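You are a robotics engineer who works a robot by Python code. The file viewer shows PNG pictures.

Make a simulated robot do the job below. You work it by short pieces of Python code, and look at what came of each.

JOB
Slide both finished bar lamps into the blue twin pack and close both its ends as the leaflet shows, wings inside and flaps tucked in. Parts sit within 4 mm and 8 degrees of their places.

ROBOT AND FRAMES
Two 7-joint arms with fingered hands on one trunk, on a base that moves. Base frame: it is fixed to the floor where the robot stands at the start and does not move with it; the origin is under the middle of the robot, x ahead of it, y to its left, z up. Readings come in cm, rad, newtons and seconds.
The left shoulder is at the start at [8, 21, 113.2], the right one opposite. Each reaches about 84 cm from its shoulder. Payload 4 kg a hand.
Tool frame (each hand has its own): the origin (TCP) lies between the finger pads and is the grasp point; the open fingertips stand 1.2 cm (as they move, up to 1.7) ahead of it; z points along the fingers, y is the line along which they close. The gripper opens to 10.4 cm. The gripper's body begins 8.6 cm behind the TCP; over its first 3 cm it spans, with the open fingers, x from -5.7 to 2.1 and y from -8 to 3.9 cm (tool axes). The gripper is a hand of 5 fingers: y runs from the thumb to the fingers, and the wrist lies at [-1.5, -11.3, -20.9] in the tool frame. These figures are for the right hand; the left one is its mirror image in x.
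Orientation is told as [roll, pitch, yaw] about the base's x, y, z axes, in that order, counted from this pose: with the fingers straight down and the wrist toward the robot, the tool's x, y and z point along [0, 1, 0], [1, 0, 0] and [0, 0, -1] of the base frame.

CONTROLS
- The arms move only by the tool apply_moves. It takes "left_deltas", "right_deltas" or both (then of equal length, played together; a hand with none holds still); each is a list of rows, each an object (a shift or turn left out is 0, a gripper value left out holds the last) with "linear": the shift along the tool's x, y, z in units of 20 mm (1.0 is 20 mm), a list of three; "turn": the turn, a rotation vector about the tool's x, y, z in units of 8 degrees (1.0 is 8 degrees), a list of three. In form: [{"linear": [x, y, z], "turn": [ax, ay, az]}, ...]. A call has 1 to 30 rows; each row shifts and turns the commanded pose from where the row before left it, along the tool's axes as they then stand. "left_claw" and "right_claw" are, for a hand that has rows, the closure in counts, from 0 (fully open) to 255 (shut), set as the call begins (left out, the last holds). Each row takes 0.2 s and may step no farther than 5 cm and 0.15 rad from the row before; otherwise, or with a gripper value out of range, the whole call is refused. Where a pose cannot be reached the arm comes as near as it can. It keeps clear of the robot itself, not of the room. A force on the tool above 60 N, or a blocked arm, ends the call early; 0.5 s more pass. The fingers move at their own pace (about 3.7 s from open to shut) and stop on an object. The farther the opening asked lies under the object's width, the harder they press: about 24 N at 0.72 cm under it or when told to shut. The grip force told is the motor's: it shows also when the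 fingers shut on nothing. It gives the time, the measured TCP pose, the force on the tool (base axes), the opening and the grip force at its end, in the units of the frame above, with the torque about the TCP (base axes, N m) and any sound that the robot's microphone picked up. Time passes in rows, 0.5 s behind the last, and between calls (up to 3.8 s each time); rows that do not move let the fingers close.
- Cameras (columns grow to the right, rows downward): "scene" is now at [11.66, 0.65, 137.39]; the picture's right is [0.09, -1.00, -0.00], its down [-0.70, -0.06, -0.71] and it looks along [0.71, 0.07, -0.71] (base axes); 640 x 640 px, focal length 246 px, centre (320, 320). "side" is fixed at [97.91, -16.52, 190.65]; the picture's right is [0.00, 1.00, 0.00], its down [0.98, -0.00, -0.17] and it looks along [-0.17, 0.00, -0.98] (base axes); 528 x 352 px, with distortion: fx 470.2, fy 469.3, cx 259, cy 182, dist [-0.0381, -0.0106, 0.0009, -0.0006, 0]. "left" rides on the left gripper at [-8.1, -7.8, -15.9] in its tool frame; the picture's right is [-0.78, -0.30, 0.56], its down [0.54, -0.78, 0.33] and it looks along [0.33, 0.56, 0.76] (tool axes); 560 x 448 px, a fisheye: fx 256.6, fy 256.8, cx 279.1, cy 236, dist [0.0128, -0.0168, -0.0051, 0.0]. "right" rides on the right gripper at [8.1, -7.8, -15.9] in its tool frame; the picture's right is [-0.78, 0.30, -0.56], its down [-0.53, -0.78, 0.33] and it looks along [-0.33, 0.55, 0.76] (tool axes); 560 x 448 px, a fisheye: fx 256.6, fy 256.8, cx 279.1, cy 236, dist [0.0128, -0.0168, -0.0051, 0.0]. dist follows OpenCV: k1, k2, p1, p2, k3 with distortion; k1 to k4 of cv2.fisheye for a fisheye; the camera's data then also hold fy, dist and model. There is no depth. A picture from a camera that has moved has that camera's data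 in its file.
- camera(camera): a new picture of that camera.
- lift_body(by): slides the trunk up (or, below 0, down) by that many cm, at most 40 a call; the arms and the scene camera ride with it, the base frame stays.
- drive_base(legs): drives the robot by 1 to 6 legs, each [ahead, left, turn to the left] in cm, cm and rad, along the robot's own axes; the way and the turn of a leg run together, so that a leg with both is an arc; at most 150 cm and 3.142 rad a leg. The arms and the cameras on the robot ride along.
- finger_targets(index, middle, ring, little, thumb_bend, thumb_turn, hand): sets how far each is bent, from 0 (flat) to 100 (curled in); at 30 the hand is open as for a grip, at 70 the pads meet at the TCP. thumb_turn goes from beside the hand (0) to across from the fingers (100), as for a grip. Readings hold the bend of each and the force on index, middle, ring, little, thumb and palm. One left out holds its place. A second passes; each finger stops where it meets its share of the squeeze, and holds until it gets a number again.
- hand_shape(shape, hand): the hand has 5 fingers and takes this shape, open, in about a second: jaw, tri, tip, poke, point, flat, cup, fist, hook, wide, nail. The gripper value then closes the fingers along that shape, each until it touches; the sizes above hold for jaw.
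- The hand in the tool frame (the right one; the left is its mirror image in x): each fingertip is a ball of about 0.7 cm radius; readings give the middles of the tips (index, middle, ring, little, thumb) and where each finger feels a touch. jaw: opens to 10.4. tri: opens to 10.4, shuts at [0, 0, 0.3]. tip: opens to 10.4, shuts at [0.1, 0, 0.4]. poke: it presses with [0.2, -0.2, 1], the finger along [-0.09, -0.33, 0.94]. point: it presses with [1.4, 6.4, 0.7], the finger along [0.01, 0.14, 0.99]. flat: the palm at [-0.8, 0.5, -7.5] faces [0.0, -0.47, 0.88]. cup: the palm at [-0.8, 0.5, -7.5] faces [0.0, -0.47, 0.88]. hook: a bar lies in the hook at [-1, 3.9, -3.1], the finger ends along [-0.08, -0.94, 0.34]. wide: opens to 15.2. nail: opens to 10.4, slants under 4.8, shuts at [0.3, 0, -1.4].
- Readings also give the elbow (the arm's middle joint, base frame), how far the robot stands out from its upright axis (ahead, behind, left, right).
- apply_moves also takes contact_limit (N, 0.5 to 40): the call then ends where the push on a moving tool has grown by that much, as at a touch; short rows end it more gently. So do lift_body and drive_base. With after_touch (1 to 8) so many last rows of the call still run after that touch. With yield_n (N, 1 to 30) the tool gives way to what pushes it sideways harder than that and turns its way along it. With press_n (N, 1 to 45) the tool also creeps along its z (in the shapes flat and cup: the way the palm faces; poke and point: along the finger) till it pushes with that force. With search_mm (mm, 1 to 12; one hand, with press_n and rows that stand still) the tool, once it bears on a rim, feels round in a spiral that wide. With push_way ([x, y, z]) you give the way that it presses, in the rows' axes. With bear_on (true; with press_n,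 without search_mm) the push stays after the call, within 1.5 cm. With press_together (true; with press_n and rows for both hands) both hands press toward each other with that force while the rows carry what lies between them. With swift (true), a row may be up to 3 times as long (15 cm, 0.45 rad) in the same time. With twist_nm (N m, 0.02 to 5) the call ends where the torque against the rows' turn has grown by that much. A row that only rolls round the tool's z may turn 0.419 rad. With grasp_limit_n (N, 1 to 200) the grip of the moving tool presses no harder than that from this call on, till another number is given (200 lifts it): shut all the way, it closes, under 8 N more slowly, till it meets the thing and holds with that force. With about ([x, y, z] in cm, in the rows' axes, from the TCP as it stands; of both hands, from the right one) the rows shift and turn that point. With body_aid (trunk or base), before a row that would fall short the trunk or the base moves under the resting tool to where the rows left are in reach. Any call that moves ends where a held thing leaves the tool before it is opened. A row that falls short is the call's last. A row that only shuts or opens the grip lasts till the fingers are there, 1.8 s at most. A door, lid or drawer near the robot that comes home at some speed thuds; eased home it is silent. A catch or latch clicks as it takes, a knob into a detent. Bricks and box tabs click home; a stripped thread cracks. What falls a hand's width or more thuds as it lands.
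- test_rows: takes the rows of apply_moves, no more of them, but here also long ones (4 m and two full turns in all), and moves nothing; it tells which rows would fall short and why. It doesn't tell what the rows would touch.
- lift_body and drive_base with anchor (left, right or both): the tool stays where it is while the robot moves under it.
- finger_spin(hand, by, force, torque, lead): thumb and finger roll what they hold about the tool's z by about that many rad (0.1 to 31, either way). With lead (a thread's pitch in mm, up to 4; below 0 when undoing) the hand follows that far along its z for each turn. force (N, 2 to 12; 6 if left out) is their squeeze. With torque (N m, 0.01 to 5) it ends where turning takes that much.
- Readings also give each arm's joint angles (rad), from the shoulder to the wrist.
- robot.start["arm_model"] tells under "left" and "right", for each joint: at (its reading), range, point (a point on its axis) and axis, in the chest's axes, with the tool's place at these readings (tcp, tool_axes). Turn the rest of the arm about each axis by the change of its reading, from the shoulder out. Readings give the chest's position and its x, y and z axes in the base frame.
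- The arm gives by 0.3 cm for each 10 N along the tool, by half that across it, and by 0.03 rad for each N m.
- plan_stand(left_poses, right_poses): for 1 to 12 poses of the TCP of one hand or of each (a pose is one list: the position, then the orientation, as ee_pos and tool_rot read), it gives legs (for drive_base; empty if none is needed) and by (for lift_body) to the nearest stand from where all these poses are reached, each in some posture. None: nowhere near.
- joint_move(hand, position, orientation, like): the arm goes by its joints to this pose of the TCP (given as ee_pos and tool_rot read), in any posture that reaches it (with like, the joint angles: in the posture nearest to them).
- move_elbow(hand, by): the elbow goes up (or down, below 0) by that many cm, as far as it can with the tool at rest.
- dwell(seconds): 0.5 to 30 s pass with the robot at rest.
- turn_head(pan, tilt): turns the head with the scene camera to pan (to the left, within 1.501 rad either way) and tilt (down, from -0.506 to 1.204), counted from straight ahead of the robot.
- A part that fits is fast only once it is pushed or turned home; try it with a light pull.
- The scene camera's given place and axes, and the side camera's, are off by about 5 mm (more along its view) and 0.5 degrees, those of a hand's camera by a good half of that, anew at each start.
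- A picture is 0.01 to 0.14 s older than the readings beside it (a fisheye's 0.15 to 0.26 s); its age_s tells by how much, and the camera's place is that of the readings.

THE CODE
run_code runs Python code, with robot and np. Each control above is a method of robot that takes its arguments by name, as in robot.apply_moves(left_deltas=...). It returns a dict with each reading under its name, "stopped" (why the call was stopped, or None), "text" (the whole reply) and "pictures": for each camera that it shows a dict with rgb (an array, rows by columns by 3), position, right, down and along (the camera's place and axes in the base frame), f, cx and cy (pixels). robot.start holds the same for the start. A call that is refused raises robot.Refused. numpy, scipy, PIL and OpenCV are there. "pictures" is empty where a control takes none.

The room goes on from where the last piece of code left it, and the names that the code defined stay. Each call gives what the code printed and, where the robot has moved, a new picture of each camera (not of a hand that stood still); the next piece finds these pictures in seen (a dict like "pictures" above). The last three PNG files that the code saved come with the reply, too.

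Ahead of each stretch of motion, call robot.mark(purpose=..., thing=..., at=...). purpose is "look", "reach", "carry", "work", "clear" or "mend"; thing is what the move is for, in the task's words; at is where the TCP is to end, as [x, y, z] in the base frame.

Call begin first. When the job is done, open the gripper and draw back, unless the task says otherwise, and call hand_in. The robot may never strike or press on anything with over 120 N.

Request:
begin()

```text
The code runs in /workdir/runs/start0.
t: 0.0
left_ee_pos: [53.68, 25.17, 97.49]
left_tool_rot: [-0.001, 0.002, 0.001]
left_ft_force: [0.6, -0.1, -0.3]
left_wrist_torque: [0.01, -0.04, -0.04]
left_gripper_width: 10.36
left_finger_force: 0.0
left_shape: jaw
left_bend: [30.0, 30.0, 30.0, 30.0, 30.0, 97.0]
left_finger forces: [0.0, 0.0, 0.0, 0.1, 0.0, 0.0]
left_fingertips: [[-0.54, 5.8, 0.33], [1.11, 5.85, 0.42], [2.74, 5.93, -0.07], [4.28, 5.72, -1.94], [-0.01, -5.86, 0.3]]
left_joint angles: [0.176, 0.836, -0.012, 1.772, 0.117, -1.963, -0.084]
left_elbow: [28.52, 24.43, 91.78]
right_ee_pos: [38.23, -42.56, 101.1]
right_tool_rot: [0.001, -0.001, 0.002]
right_ft_force: [-0.8, 0.3, -0.4]
right_wrist_torque: [0.0, 0.02, 0.02]
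right_gripper_width: 10.38
right_finger_force: 0.1
right_shape: jaw
right_bend: [30.0, 30.0, 30.0, 30.0, 30.0, 97.0]
right_finger forces: [0.1, 0.0, 0.0, 0.0, 0.0, 0.0]
right_fingertips: [[0.58, 5.7, 0.31], [-1.1, 5.85, 0.41], [-2.78, 5.95, 0.06], [-4.33, 5.66, -1.87], [0.07, -5.85, 0.25]]
right_joint angles: [1.555, 1.145, -0.798, 1.93, 1.272, -1.759, 0.061]
right_elbow: [6.96, -47.72, 99.54]
trunk travel left (down, up): [-50.7, 33.3]
robot x, y, heading: [0.01, 0.23, 0.003]
stands out: [61.2, 27.0, 31.4, 54.5]
chest position: [0.28, -0.12, 113.28]
chest axes: [[1.0, 0.0, -0.0022], [0.0, 1.0, 0.0008], [0.0022, -0.0008, 1.0]]
head pan, tilt: [0.091, 0.78]
at 0 s; pictures: scene, right, left, side
```

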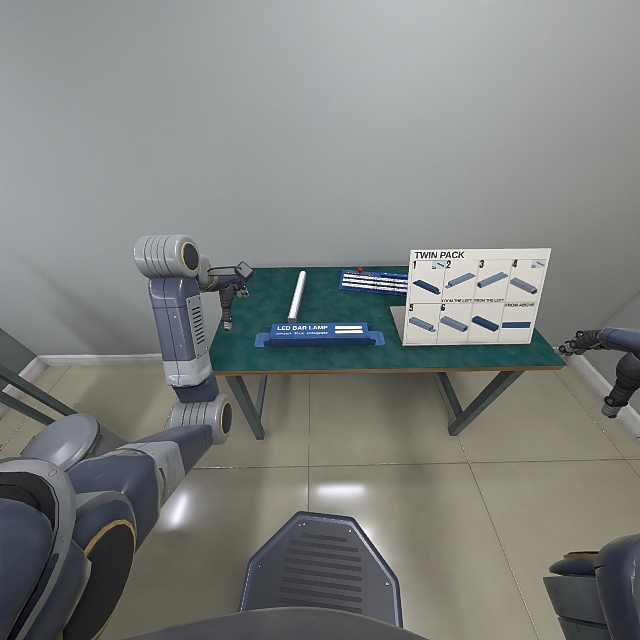

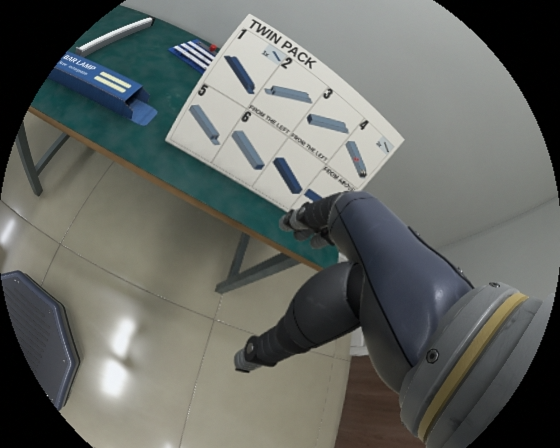

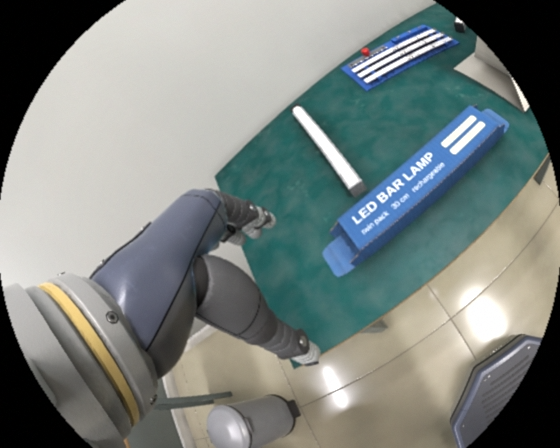

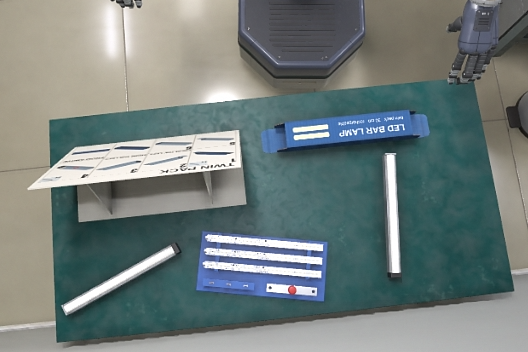

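```python
from PIL import Image
import cv2, json
st=robot.start
print(st.keys())
for k,p in st['pictures'].items():
    print(k,{a:(b if a!='rgb' else b.shape) for a,b in p.items()})
def crop(p,box,s,name):
    im=Image.fromarray(p['rgb']).crop(box)
    im=im.resize((int(im.width*s),int(im.height*s)),Image.LANCZOS); im.save(name)
P=st['pictures']
crop(P['scene'],(390,240,560,355),7,'a.png')
crop(P['right'],(150,0,420,230),5,'b.png')
crop(P['side'],(0,60,528,352),3,'c.png')
print(st['arm_model'])
```

```text
dict_keys(['stopped', 'text', 't', 'left_ee_pos', 'left_tool_rot', 'left_ft_force', 'left_wrist_torque', 'left_gripper_width', 'left_finger_force', 'left_shape', 'left_bend', 'left_finger forces', 'left_fingertips', 'left_joint angles', 'left_elbow', 'right_ee_pos', 'right_tool_rot', 'right_ft_force', 'right_wrist_torque', 'right_gripper_width', 'right_finger_force', 'right_shape', 'right_bend', 'right_finger forces', 'right_fingertips', 'right_joint angles', 'right_elbow', 'trunk travel left (down, up)', 'robot x, y, heading', 'stands out', 'chest position', 'chest axes', 'head pan, tilt', 'pictures', 'arm_model'])
scene {'position': array([ 11.66,   0.65, 137.39]), 'right': array([ 0.0911, -0.9958, -0.001 ]), 'down': array([-0.7024, -0.0635, -0.7089]), 'along': array([ 0.7059,  0.0653, -0.7053]), 'f': 245.5, 'cx': 320.0, 'cy': 320.0, 'age_s': 0.116, 'rgb': (640, 640, 3)}
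right {'position': array([ 30.23, -34.54, 117.11]), 'right': array([ 0.2969, -0.7759,  0.5566]), 'down': array([-0.777 , -0.5351, -0.3315]), 'along': array([ 0.5551, -0.334 , -0.7618]), 'f': 256.6, 'cx': 279.1, 'cy': 236.0, 'fy': 256.8, 'dist': array([ 0.0128, -0.0168, -0.0051,  0.    ]), 'model': 'fisheye', 'age_s': 0.239, 'rgb': (448, 560, 3)}
left {'position': array([ 45.79,  17.1 , 113.43]), 'right': array([-0.2958, -0.7757, -0.5576]), 'down': array([-0.7773,  0.5347, -0.3314]), 'along': array([ 0.5552,  0.3354, -0.7611]), 'f': 256.6, 'cx': 279.1, 'cy': 236.0, 'fy': 256.8, 'dist': array([ 0.0128, -0.0168, -0.0051,  0.    ]), 'model': 'fisheye', 'age_s': 0.253, 'rgb': (448, 560, 3)}
side {'position': array([ 97.91, -16.52, 190.65]), 'right': array([0.0027, 1.    , 0.    ]), 'down': array([ 0.9849, -0.0027, -0.173 ]), 'along': array([-1.730e-01,  5.000e-04, -9.849e-01]), 'f': 470.2, 'cx': 259.0, 'cy': 182.0, 'fy': 469.3, 'dist': array([-0.0381, -0.0106,  0.0009, -0.0006,  0.    ]), 'model': 'radial', 'age_s': 0.118, 'rgb': (352, 528, 3)}
{'left': {'at': [0.17628, 0.83566, -0.01222, 1.77151, 0.11729, -1.96402, -0.08395], 'range': [[-1.8675, 1.8675], [-1.15192, 2.16421], [-2.56563, 2.56563], [0.03491, 2.56563], [-2.86234, 2.86234], [-2.00713, 2.00713], [-3.00197, 3.00197]], 'point': [[7.74, 21.1, 7.01], [7.76, 21.09, 0.01], [14.34, 22.26, -6.01], [28.39, 24.76, -21.55], [31.5, 25.22, -12.27], [41.74, 26.81, 5.31], [45.97, 26.81, -0.27]], 'axis': [[-0.0022, 0.0008, 1.0], [0.1753, -0.9845, 0.0012], [-0.7317, -0.1295, 0.6692], [0.1672, -0.9859, -0.0079], [-0.5016, -0.0782, -0.8616], [0.0668, -0.9964, 0.0515], [-0.6044, 0.0007, 0.7966]], 'slides': [False, False, False, False, False, False, False], 'tcp': [53.15, 25.29, -15.57], 'tool_axes': [[0.0, 1.0, -0.0008], [1.0, 0.0, 0.0033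], [0.0033, -0.0008, -1.0]]}, 'right': {'at': [1.55544, 1.14546, -0.79779, 1.93051, 1.27182, -1.75947, 0.06178], 'range': [[-1.8675, 1.8675], [-1.15192, 2.16421], [-2.56563, 2.56563], [0.03491, 2.56563], [-2.86234, 2.86234], [-2.00713, 2.00713], [-3.00197, 3.00197]], 'point': [[7.74, -20.9, 7.04], [7.76, -20.91, 0.04], [7.89, -29.11, -3.66], [6.76, -47.69, -13.59], [12.64, -45.19, -6.14], [26.25, -43.93, 8.99], [30.49, -43.93, 3.42]], 'axis': [[0.0022, -0.0008, -1.0], [-0.9999, -0.0153, -0.0021], [0.0148, -0.9111, -0.4119], [-0.6951, -0.3055, 0.6507], [0.6675, 0.0618, 0.742], [0.0503, -0.998, 0.0378], [0.6046, 0.0003, -0.7965]], 'slides': [False, False, False, False, False, False, False], 'tcp': [37.67, -42.43, -11.89], 'tool_axes': [[-0.0011, 1.0, -0.0005], [1.0, 0.0011, 0.0035], [0.0035, -0.0005, -1.0]]}}
at 0 s; pictures: a.png, b.png, c.png
```

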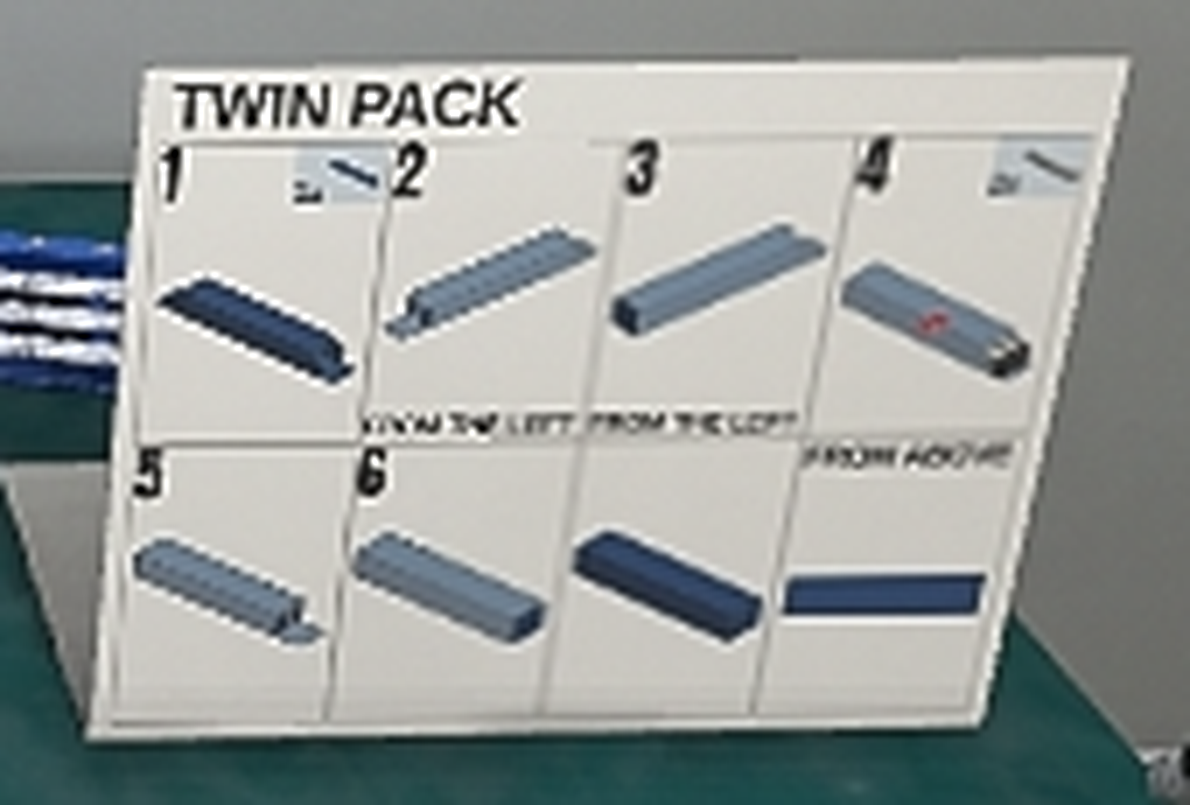

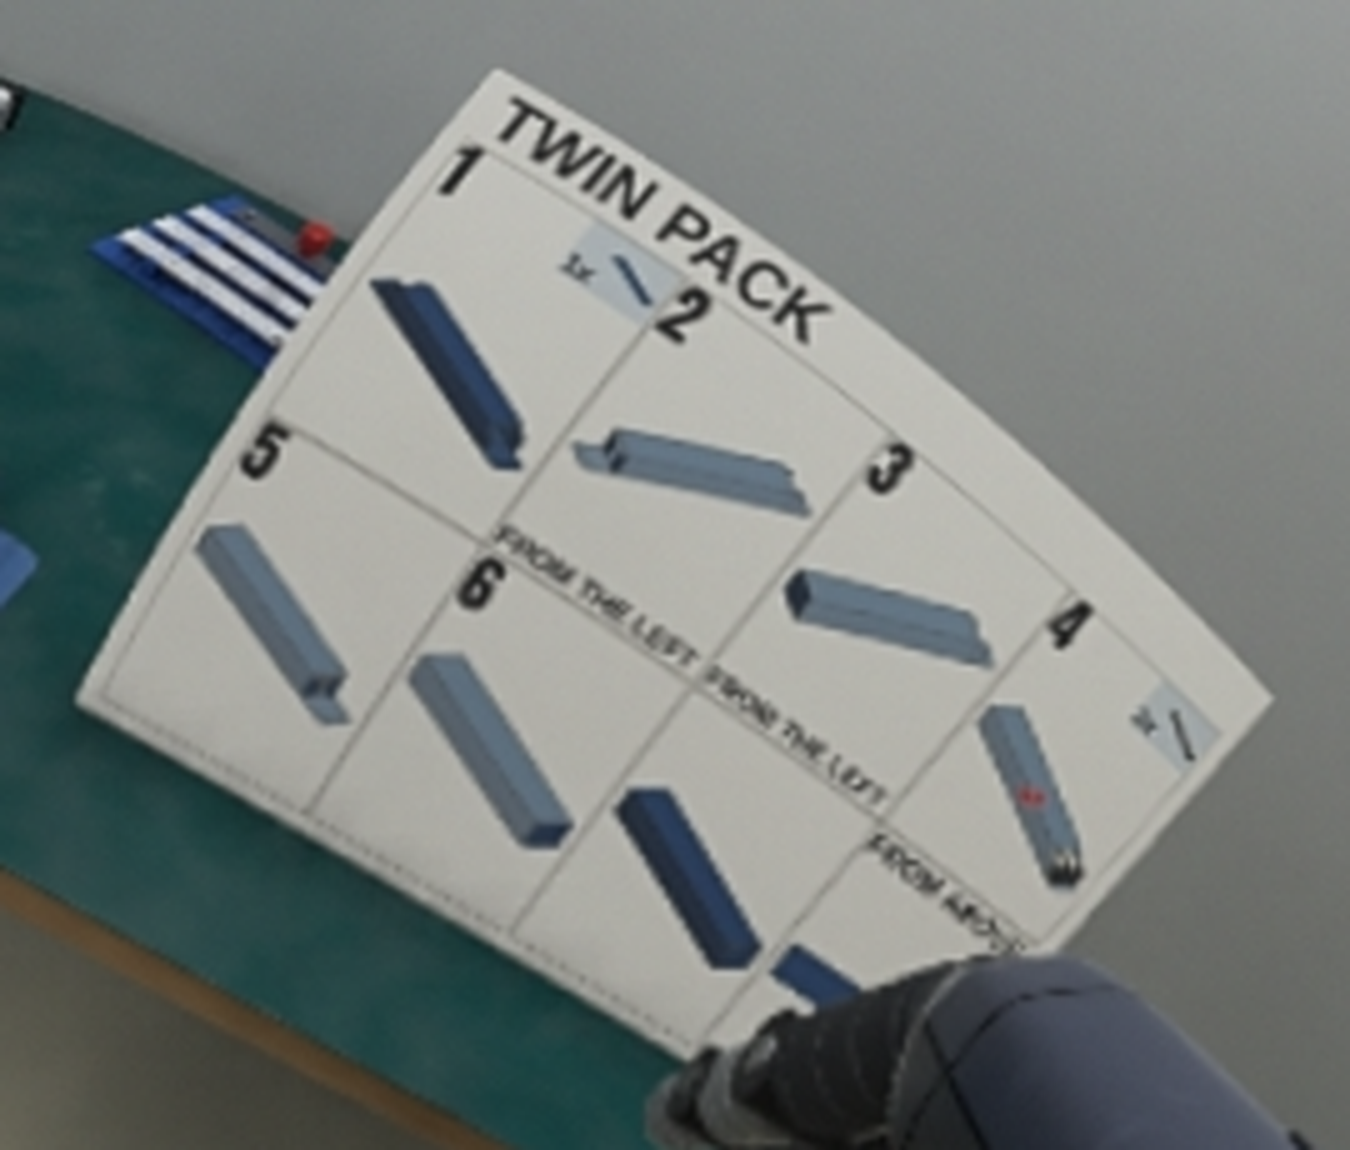

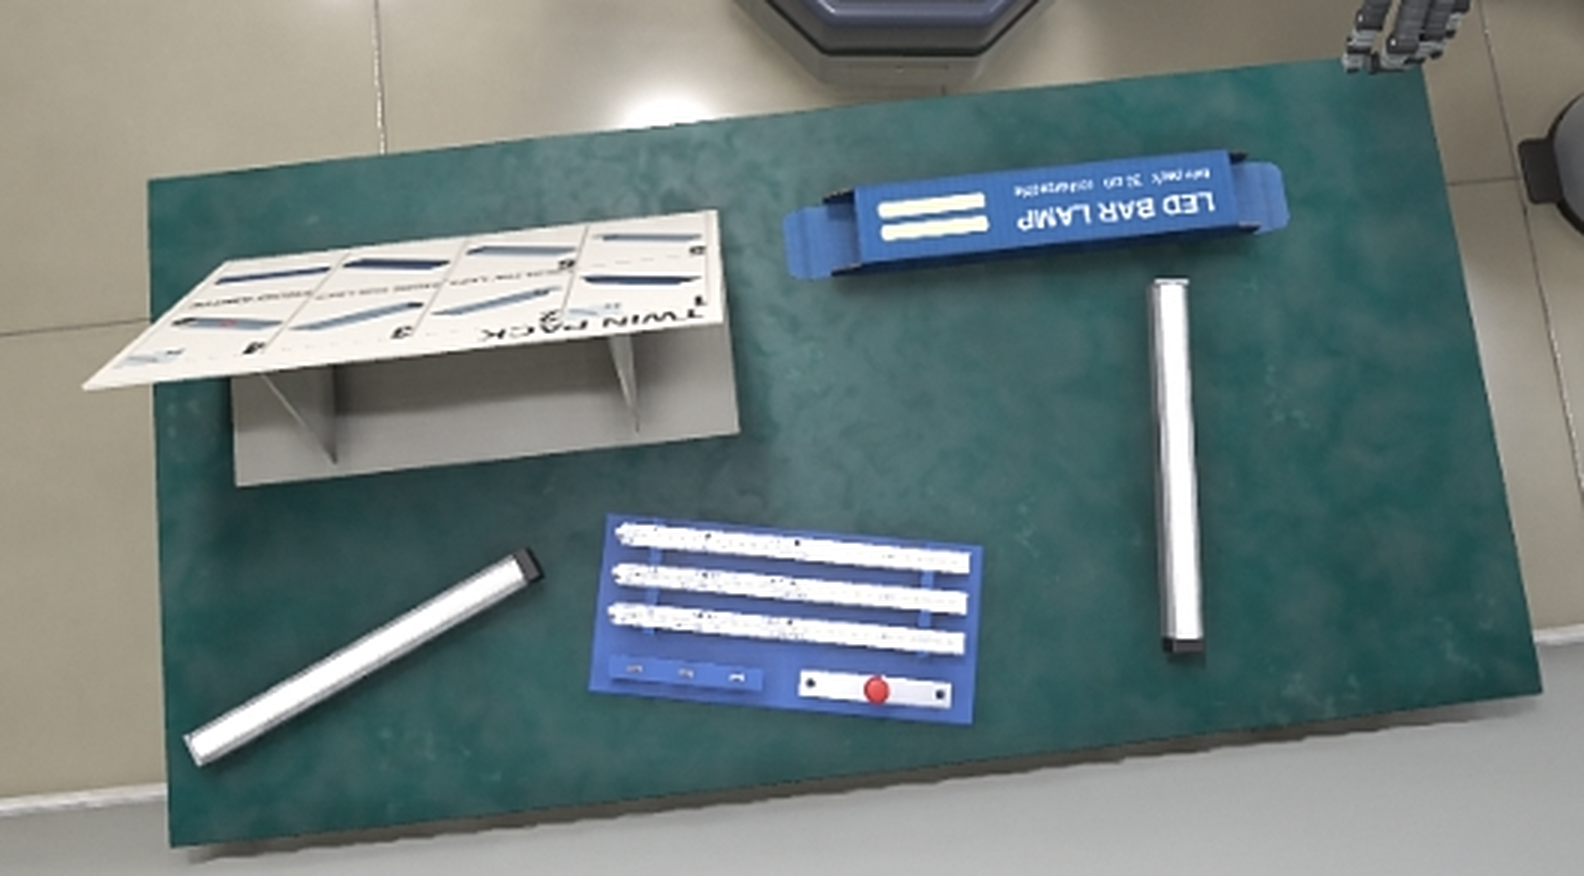

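```python
def ray(p,u,v):
    fx=p['f']; fy=p.get('fy',fx)
    K=np.array([[fx,0,p['cx']],[0,fy,p['cy']],[0,0,1.]])
    pt=np.array([[[u,v]]],float)
    m=p.get('model')
    if m=='fisheye':
        x=(u-p['cx'])/fx; y=(v-p['cy'])/fy; td=np.hypot(x,y); k=p['dist']; th=td
        for _ in range(30):
            f=th*(1+k[0]*th**2+k[1]*th**4+k[2]*th**6+k[3]*th**8)-td
            th-=f/(1+3*k[0]*th**2+5*k[1]*th**4+7*k[2]*th**6)
        c=np.array([np.sin(th)*x/max(td,1e-9),np.sin(th)*y/max(td,1e-9),np.cos(th)])
    elif m=='radial':
        q=cv2.undistortPoints(pt,K,np.array(p['dist'],float))[0,0]; c=np.array([q[0],q[1],1])
    else: c=np.array([(u-p['cx'])/fx,(v-p['cy'])/fy,1])
    d=c[0]*np.array(p['right'])+c[1]*np.array(p['down'])+c[2]*np.array(p['along'])
    return np.array(p['position'],float),d/np.linalg.norm(d)
def proj(p,X):
    X=np.atleast_2d(np.array(X,float))-np.array(p['position'])
    c=np.stack([X@p['right'],X@p['down'],X@p['along']],1)
    fx=p['f']; fy=p.get('fy',fx); m=p.get('model')
    if m=='fisheye':
        r=np.hypot(c[:,0],c[:,1]); th=np.arctan2(r,c[:,2]); k=p['dist']
        td=th*(1+k[0]*th**2+k[1]*th**4+k[2]*th**6+k[3]*th**8)
        x=td*c[:,0]/np.maximum(r,1e-9); y=td*c[:,1]/np.maximum(r,1e-9)
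    else:
        x=c[:,0]/c[:,2]; y=c[:,1]/c[:,2]
        if m=='radial':
            k1,k2,p1,p2,k3=p['dist']; r2=x*x+y*y; g=1+k1*r2+k2*r2**2+k3*r2**3
            x,y=x*g+2*p1*x*y+p2*(r2+2*x*x), y*g+p1*(r2+2*y*y)+2*p2*x*y
    return np.stack([fx*x+p['cx'],fy*y+p['cy']],1)
def onz(p,u,v,z):
    o,d=ray(p,u,v); return o+d*(z-o[2])/d[2]
def tri(*obs):
    A=np.zeros((3,3)); b=np.zeros(3); R=[ray(*o) for o in obs]
    for o,d in R:
        M=np.eye(3)-np.outer(d,d); A+=M; b+=M@o
    X=np.linalg.solve(A,b)
    return X,[round(float(np.linalg.norm(np.cross(X-o,d))),2) for o,d in R]
from PIL import ImageDraw
def crop(p,box,s,name,pts=None,grid=10,lines=None,gain=1):
    im=Image.fromarray(np.clip(255*(p['rgb']/255.)**(1/gain),0,255).astype(np.uint8)).crop(box)
    im=im.resize((int(im.width*s),int(im.height*s)),Image.BICUBIC)
    d=ImageDraw.Draw(im)
    T=lambda u,v:((u-box[0]+.5)*s,(v-box[1]+.5)*s)
    if grid:
        for u in range((box[0]//grid+1)*grid,box[2],grid):
            x=T(u,0)[0]; d.line([x,0,x,8],fill='yellow'); d.text((x+2,8),str(u),fill='yellow')
        for v in range((box[1]//grid+1)*grid,box[3],grid):
            y=T(0,v)[1]; d.line([0,y,8,y],fill='yellow'); d.text((10,y-5),str(v),fill='yellow')
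    if pts is not None:
        for u,v in proj(p,pts):
            x,y=T(u,v); d.ellipse([x-3,y-3,x+3,y+3],outline='red')
    if lines is not None:
        for a,b in lines:
            q=proj(p,np.linspace(a,b,12)); d.line([T(*k) for k in q],fill='red',width=1)
    if name: im.save(name)
    return im
np.set_printoptions(precision=2,suppress=True,linewidth=160)
P0=P
crop(P['side'],(250,95,445,170),8,'a.png')
crop(P['left'],(280,90,530,290),6,'b.png')
crop(P['right'],(40,5,180,135),9,'c.png',gain=1.5)
```

```text
at 0 s; pictures: a.png, b.png, c.png
```

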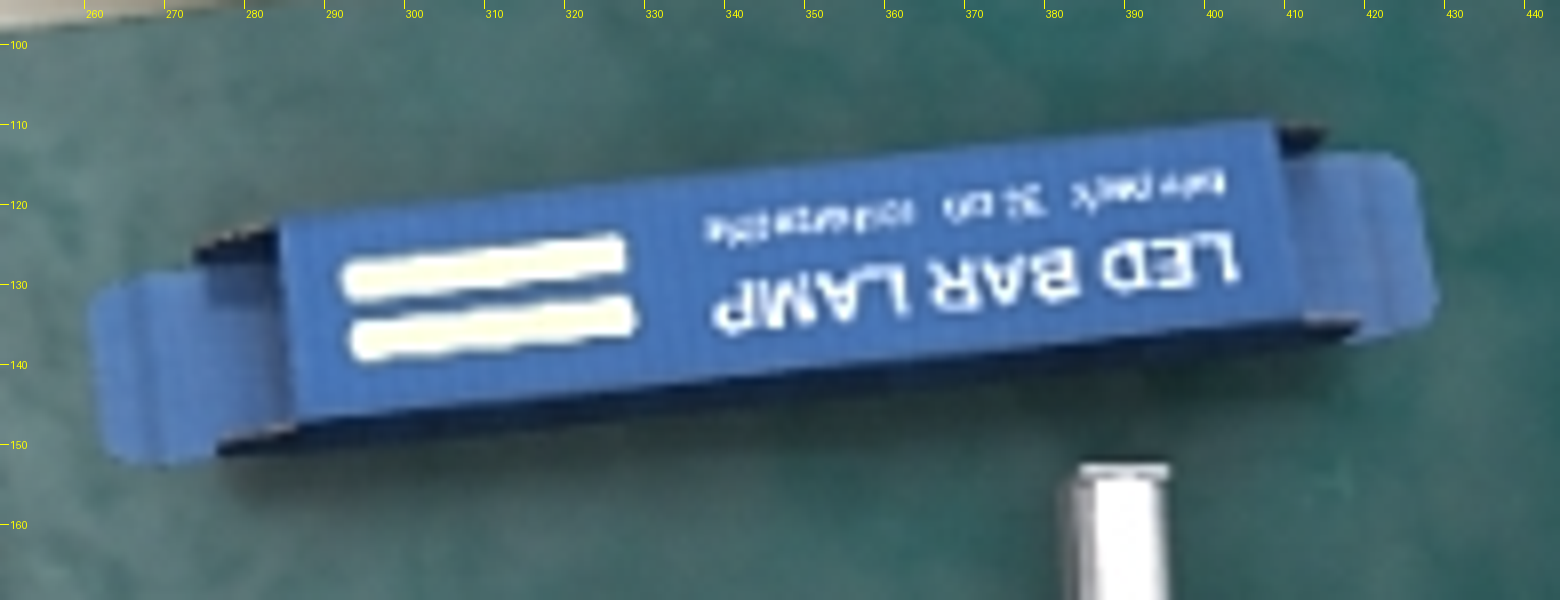

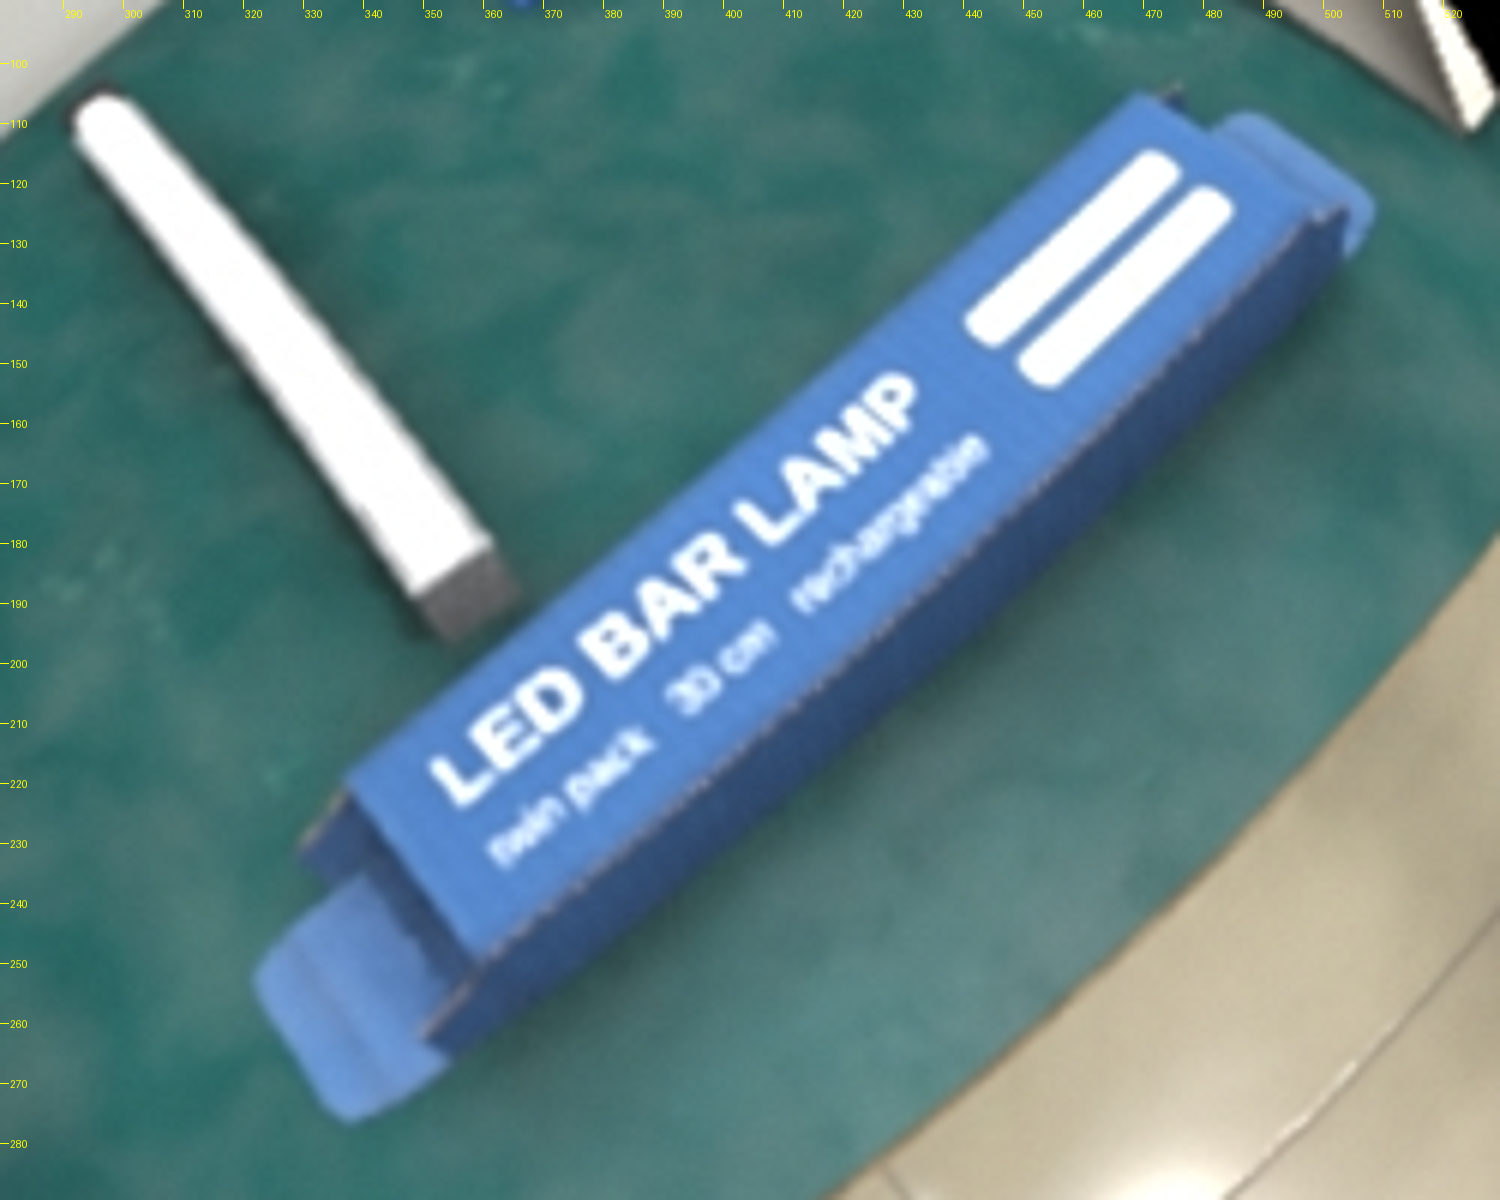

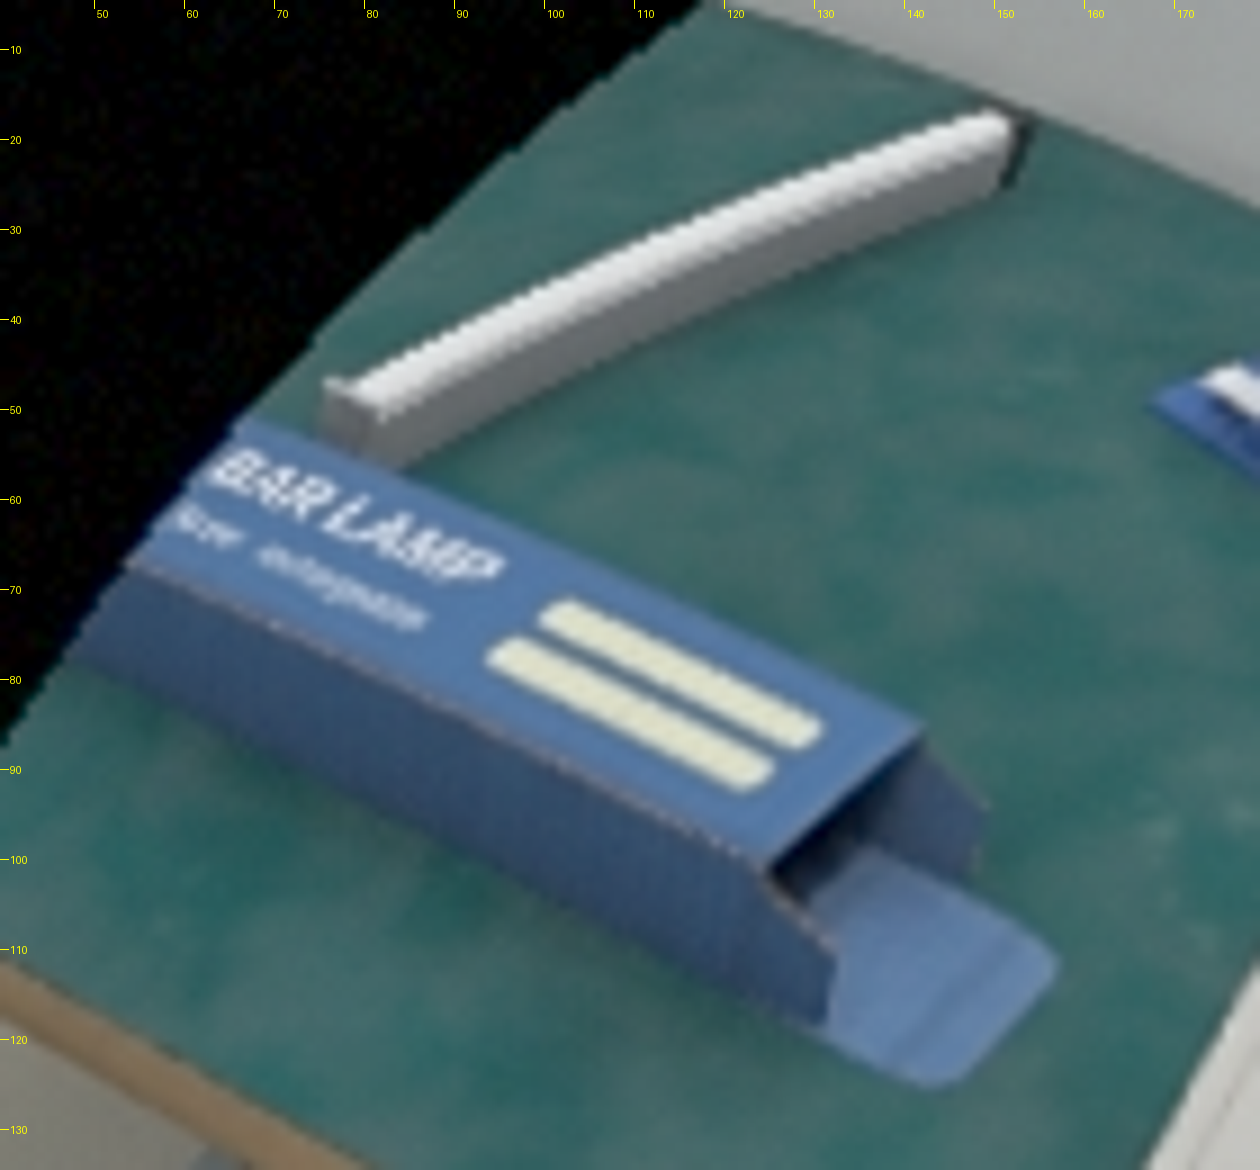

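```python
def U(box,s,x,y): return (box[0]+x/s-.5, box[1]+y/s-.5)
S=lambda x,y:(P['side'],*U((250,95),8,x,y))
L=lambda x,y:(P['left'],*U((280,90),6,x,y))
Rr=lambda x,y:(P['right'],*U((40,5),9,x,y))
print('top near left',tri(S(1274,118),L(478,958)))
print('top far left',tri(S(1304,318),L(343,779)))
print('top near right',tri(S(278,220),L(1308,212),Rr(766,869)))
print('top far right',tri(S(297,425),L(1141,92),Rr(921,724)))
print('wing far L tip top',tri(S(1358,321),L(299,850)))
print('wing near L tip top',tri(S(1328,128),L(418,1038)))
print('wing near R tip top',tri(S(194,247),L(1345,205),Rr(835,948)))
print('wing far R tip top',tri(S(217,440),L(1180,88),Rr(989,805)))
print('lamp end top',tri(S(1081,466),L(492,542),Rr(380,418)),tri(S(1169,466),L(413,596),Rr(325,384)))
crop(P['scene'],(235,255,420,360),8,'a.png')
crop(P['right'],(330,115,410,195),14,'b.png')
crop(P['scene'],(495,255,555,305),18,'c.png')
```

```text
top near left (array([60.31, 20.84, 79.98]), [0.23, 0.23])
top far left (array([66.64, 21.56, 79.71]), [0.33, 0.33])
top near right (array([ 63.66, -10.02,  79.47]), [0.32, 0.53, 0.3])
top far right (array([70.01, -9.37, 79.56]), [0.37, 0.4, 0.34])
wing far L tip top (array([66.36, 23.7 , 78.42]), [0.34, 0.34])
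wing near L tip top (array([60.06, 23.2 , 78.28]), [0.33, 0.33])
wing near R tip top (array([ 63.99, -12.41,  78.11]), [0.38, 0.42, 0.33])
wing far R tip top (array([ 70.27, -11.73,  78.22]), [0.44, 0.49, 0.27])
lamp end top (array([71.04, 14.81, 78.04]), [0.31, 0.47, 0.22]) (array([70.93, 17.57, 78.3 ]), [0.34, 0.38, 0.26])
at 0 s; pictures: a.png, b.png, c.png
```

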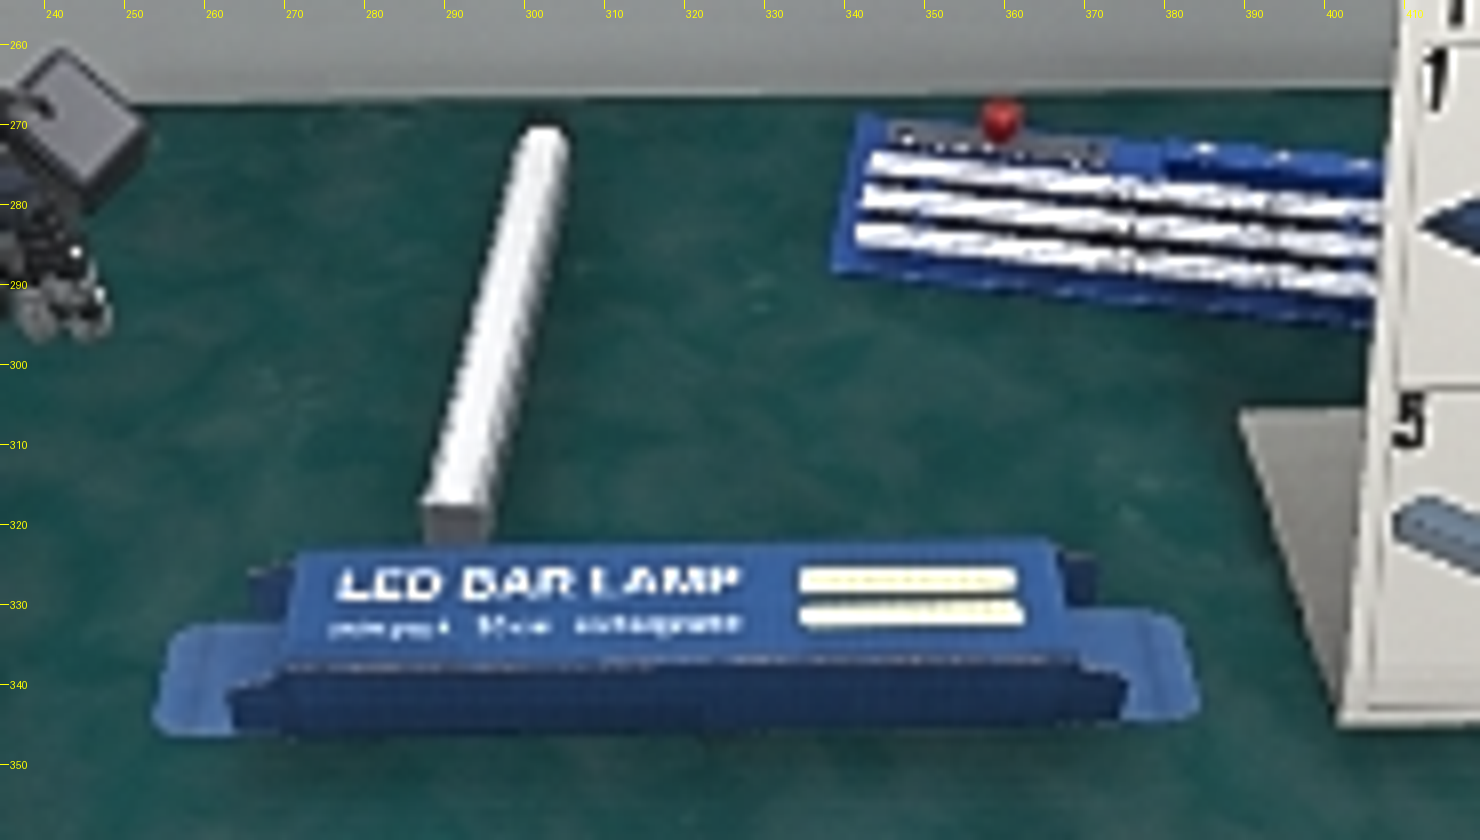

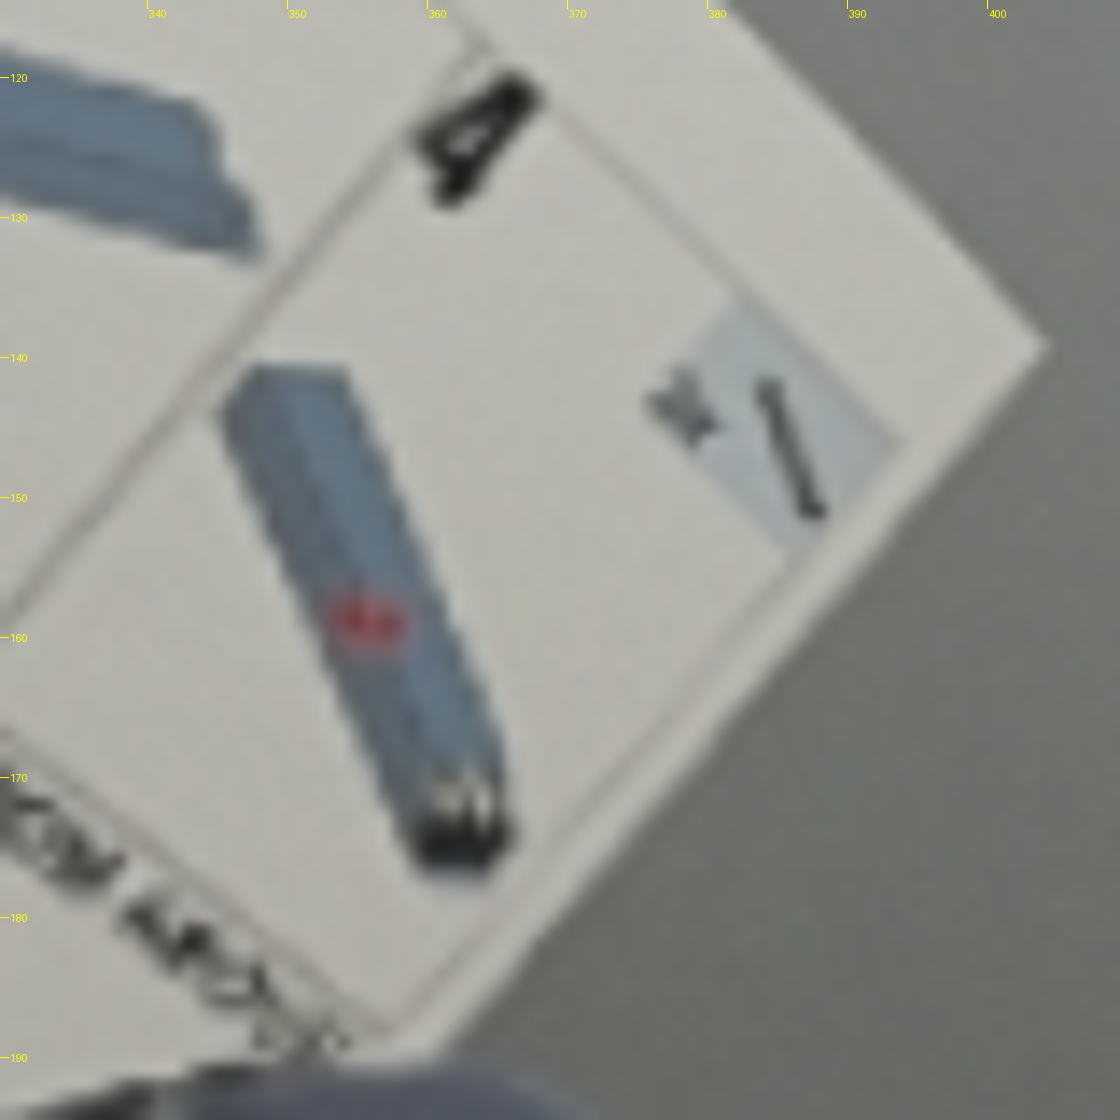

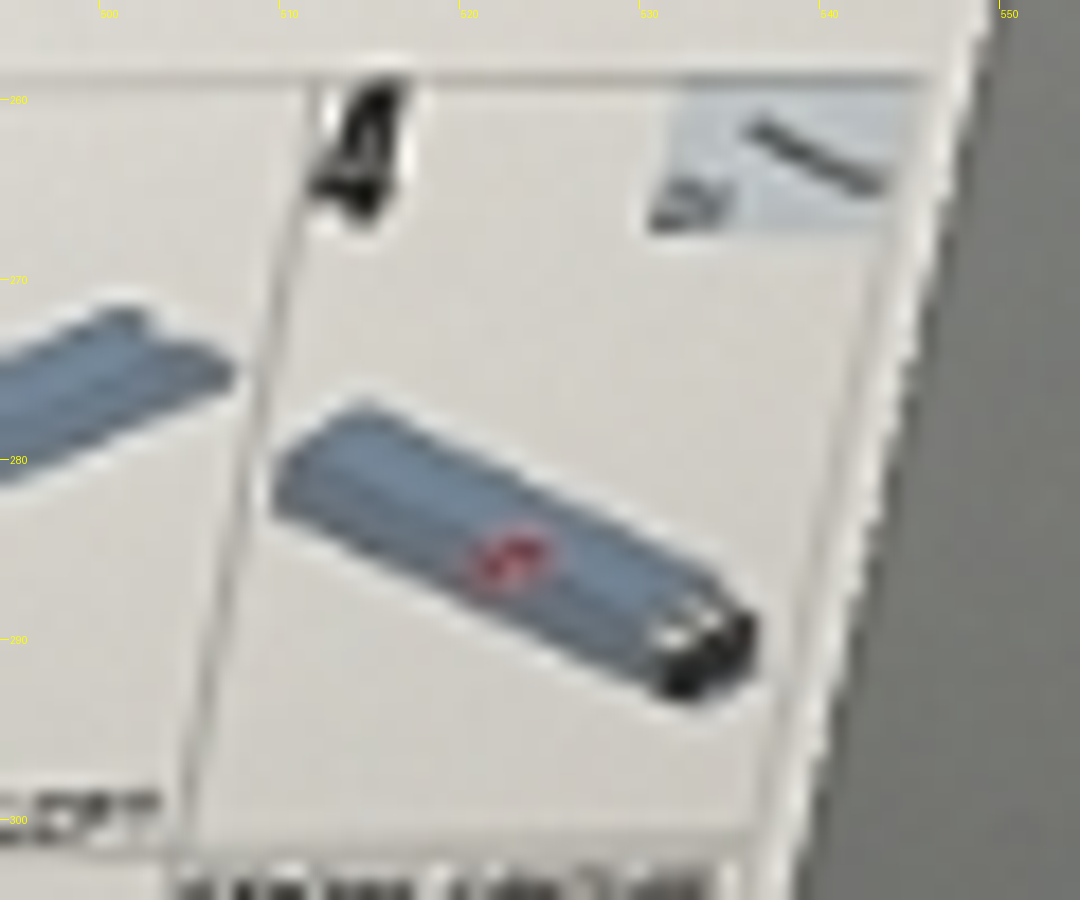

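```python
C=lambda x,y:(P['scene'],*U((235,255),8,x,y))
print('top near left',tri(S(1274,118),L(478,958),C(280,668)), tri(L(478,958),C(280,668)))
print('top far left',tri(S(1304,318),L(343,779),C(298,551)))
print('top near right',tri(S(278,220),L(1308,212),Rr(766,869),C(1078,657)),tri(L(1308,212),Rr(766,869)))
print('top far right',tri(S(297,425),L(1141,92),Rr(921,724),C(1052,539)),tri(L(1141,92),Rr(921,724)))
s3=lambda x,y:(P['side'],*U((0,60),3,x,y))
print('stand base far-left corner',tri(s3(739,432),C(1238,409)))
print('stand front-left',tri(s3(717,210),C(1337,725)))
print('tray corner',tri(s3(984,546),C(832,270),Rr(1148,402)))
crop(P['side'],(20,100,270,352),5,'a.png')
crop(P['side'],(350,60,528,310),5,'b.png')
crop(P['scene'],(190,230,580,390),4,'c.png',grid=20)
```

```text
top near left (array([60.27, 20.9 , 79.7 ]), [0.22, 0.3, 0.13]) (array([60.96, 21.23, 78.68]), [0.01, 0.01])
top far left (array([66.62, 21.63, 79.58]), [0.35, 0.32, 0.11])
top near right (array([ 63.66, -10.02,  79.48]), [0.33, 0.52, 0.3, 0.0]) (array([63.94, -9.9 , 79.24]), [0.36, 0.36])
top far right (array([70.01, -9.34, 79.56]), [0.4, 0.38, 0.33, 0.08]) (array([70.1 , -9.14, 79.52]), [0.3, 0.3])
stand base far-left corner (array([ 83.2 , -19.35,  75.86]), [0.37, 0.37])
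stand front-left (array([ 64.27, -21.28,  75.7 ]), [0.35, 0.35])
tray corner (array([92.45,  0.39, 75.52]), [0.2, 0.18, 0.16])
at 0 s; pictures: a.png, b.png, c.png
```

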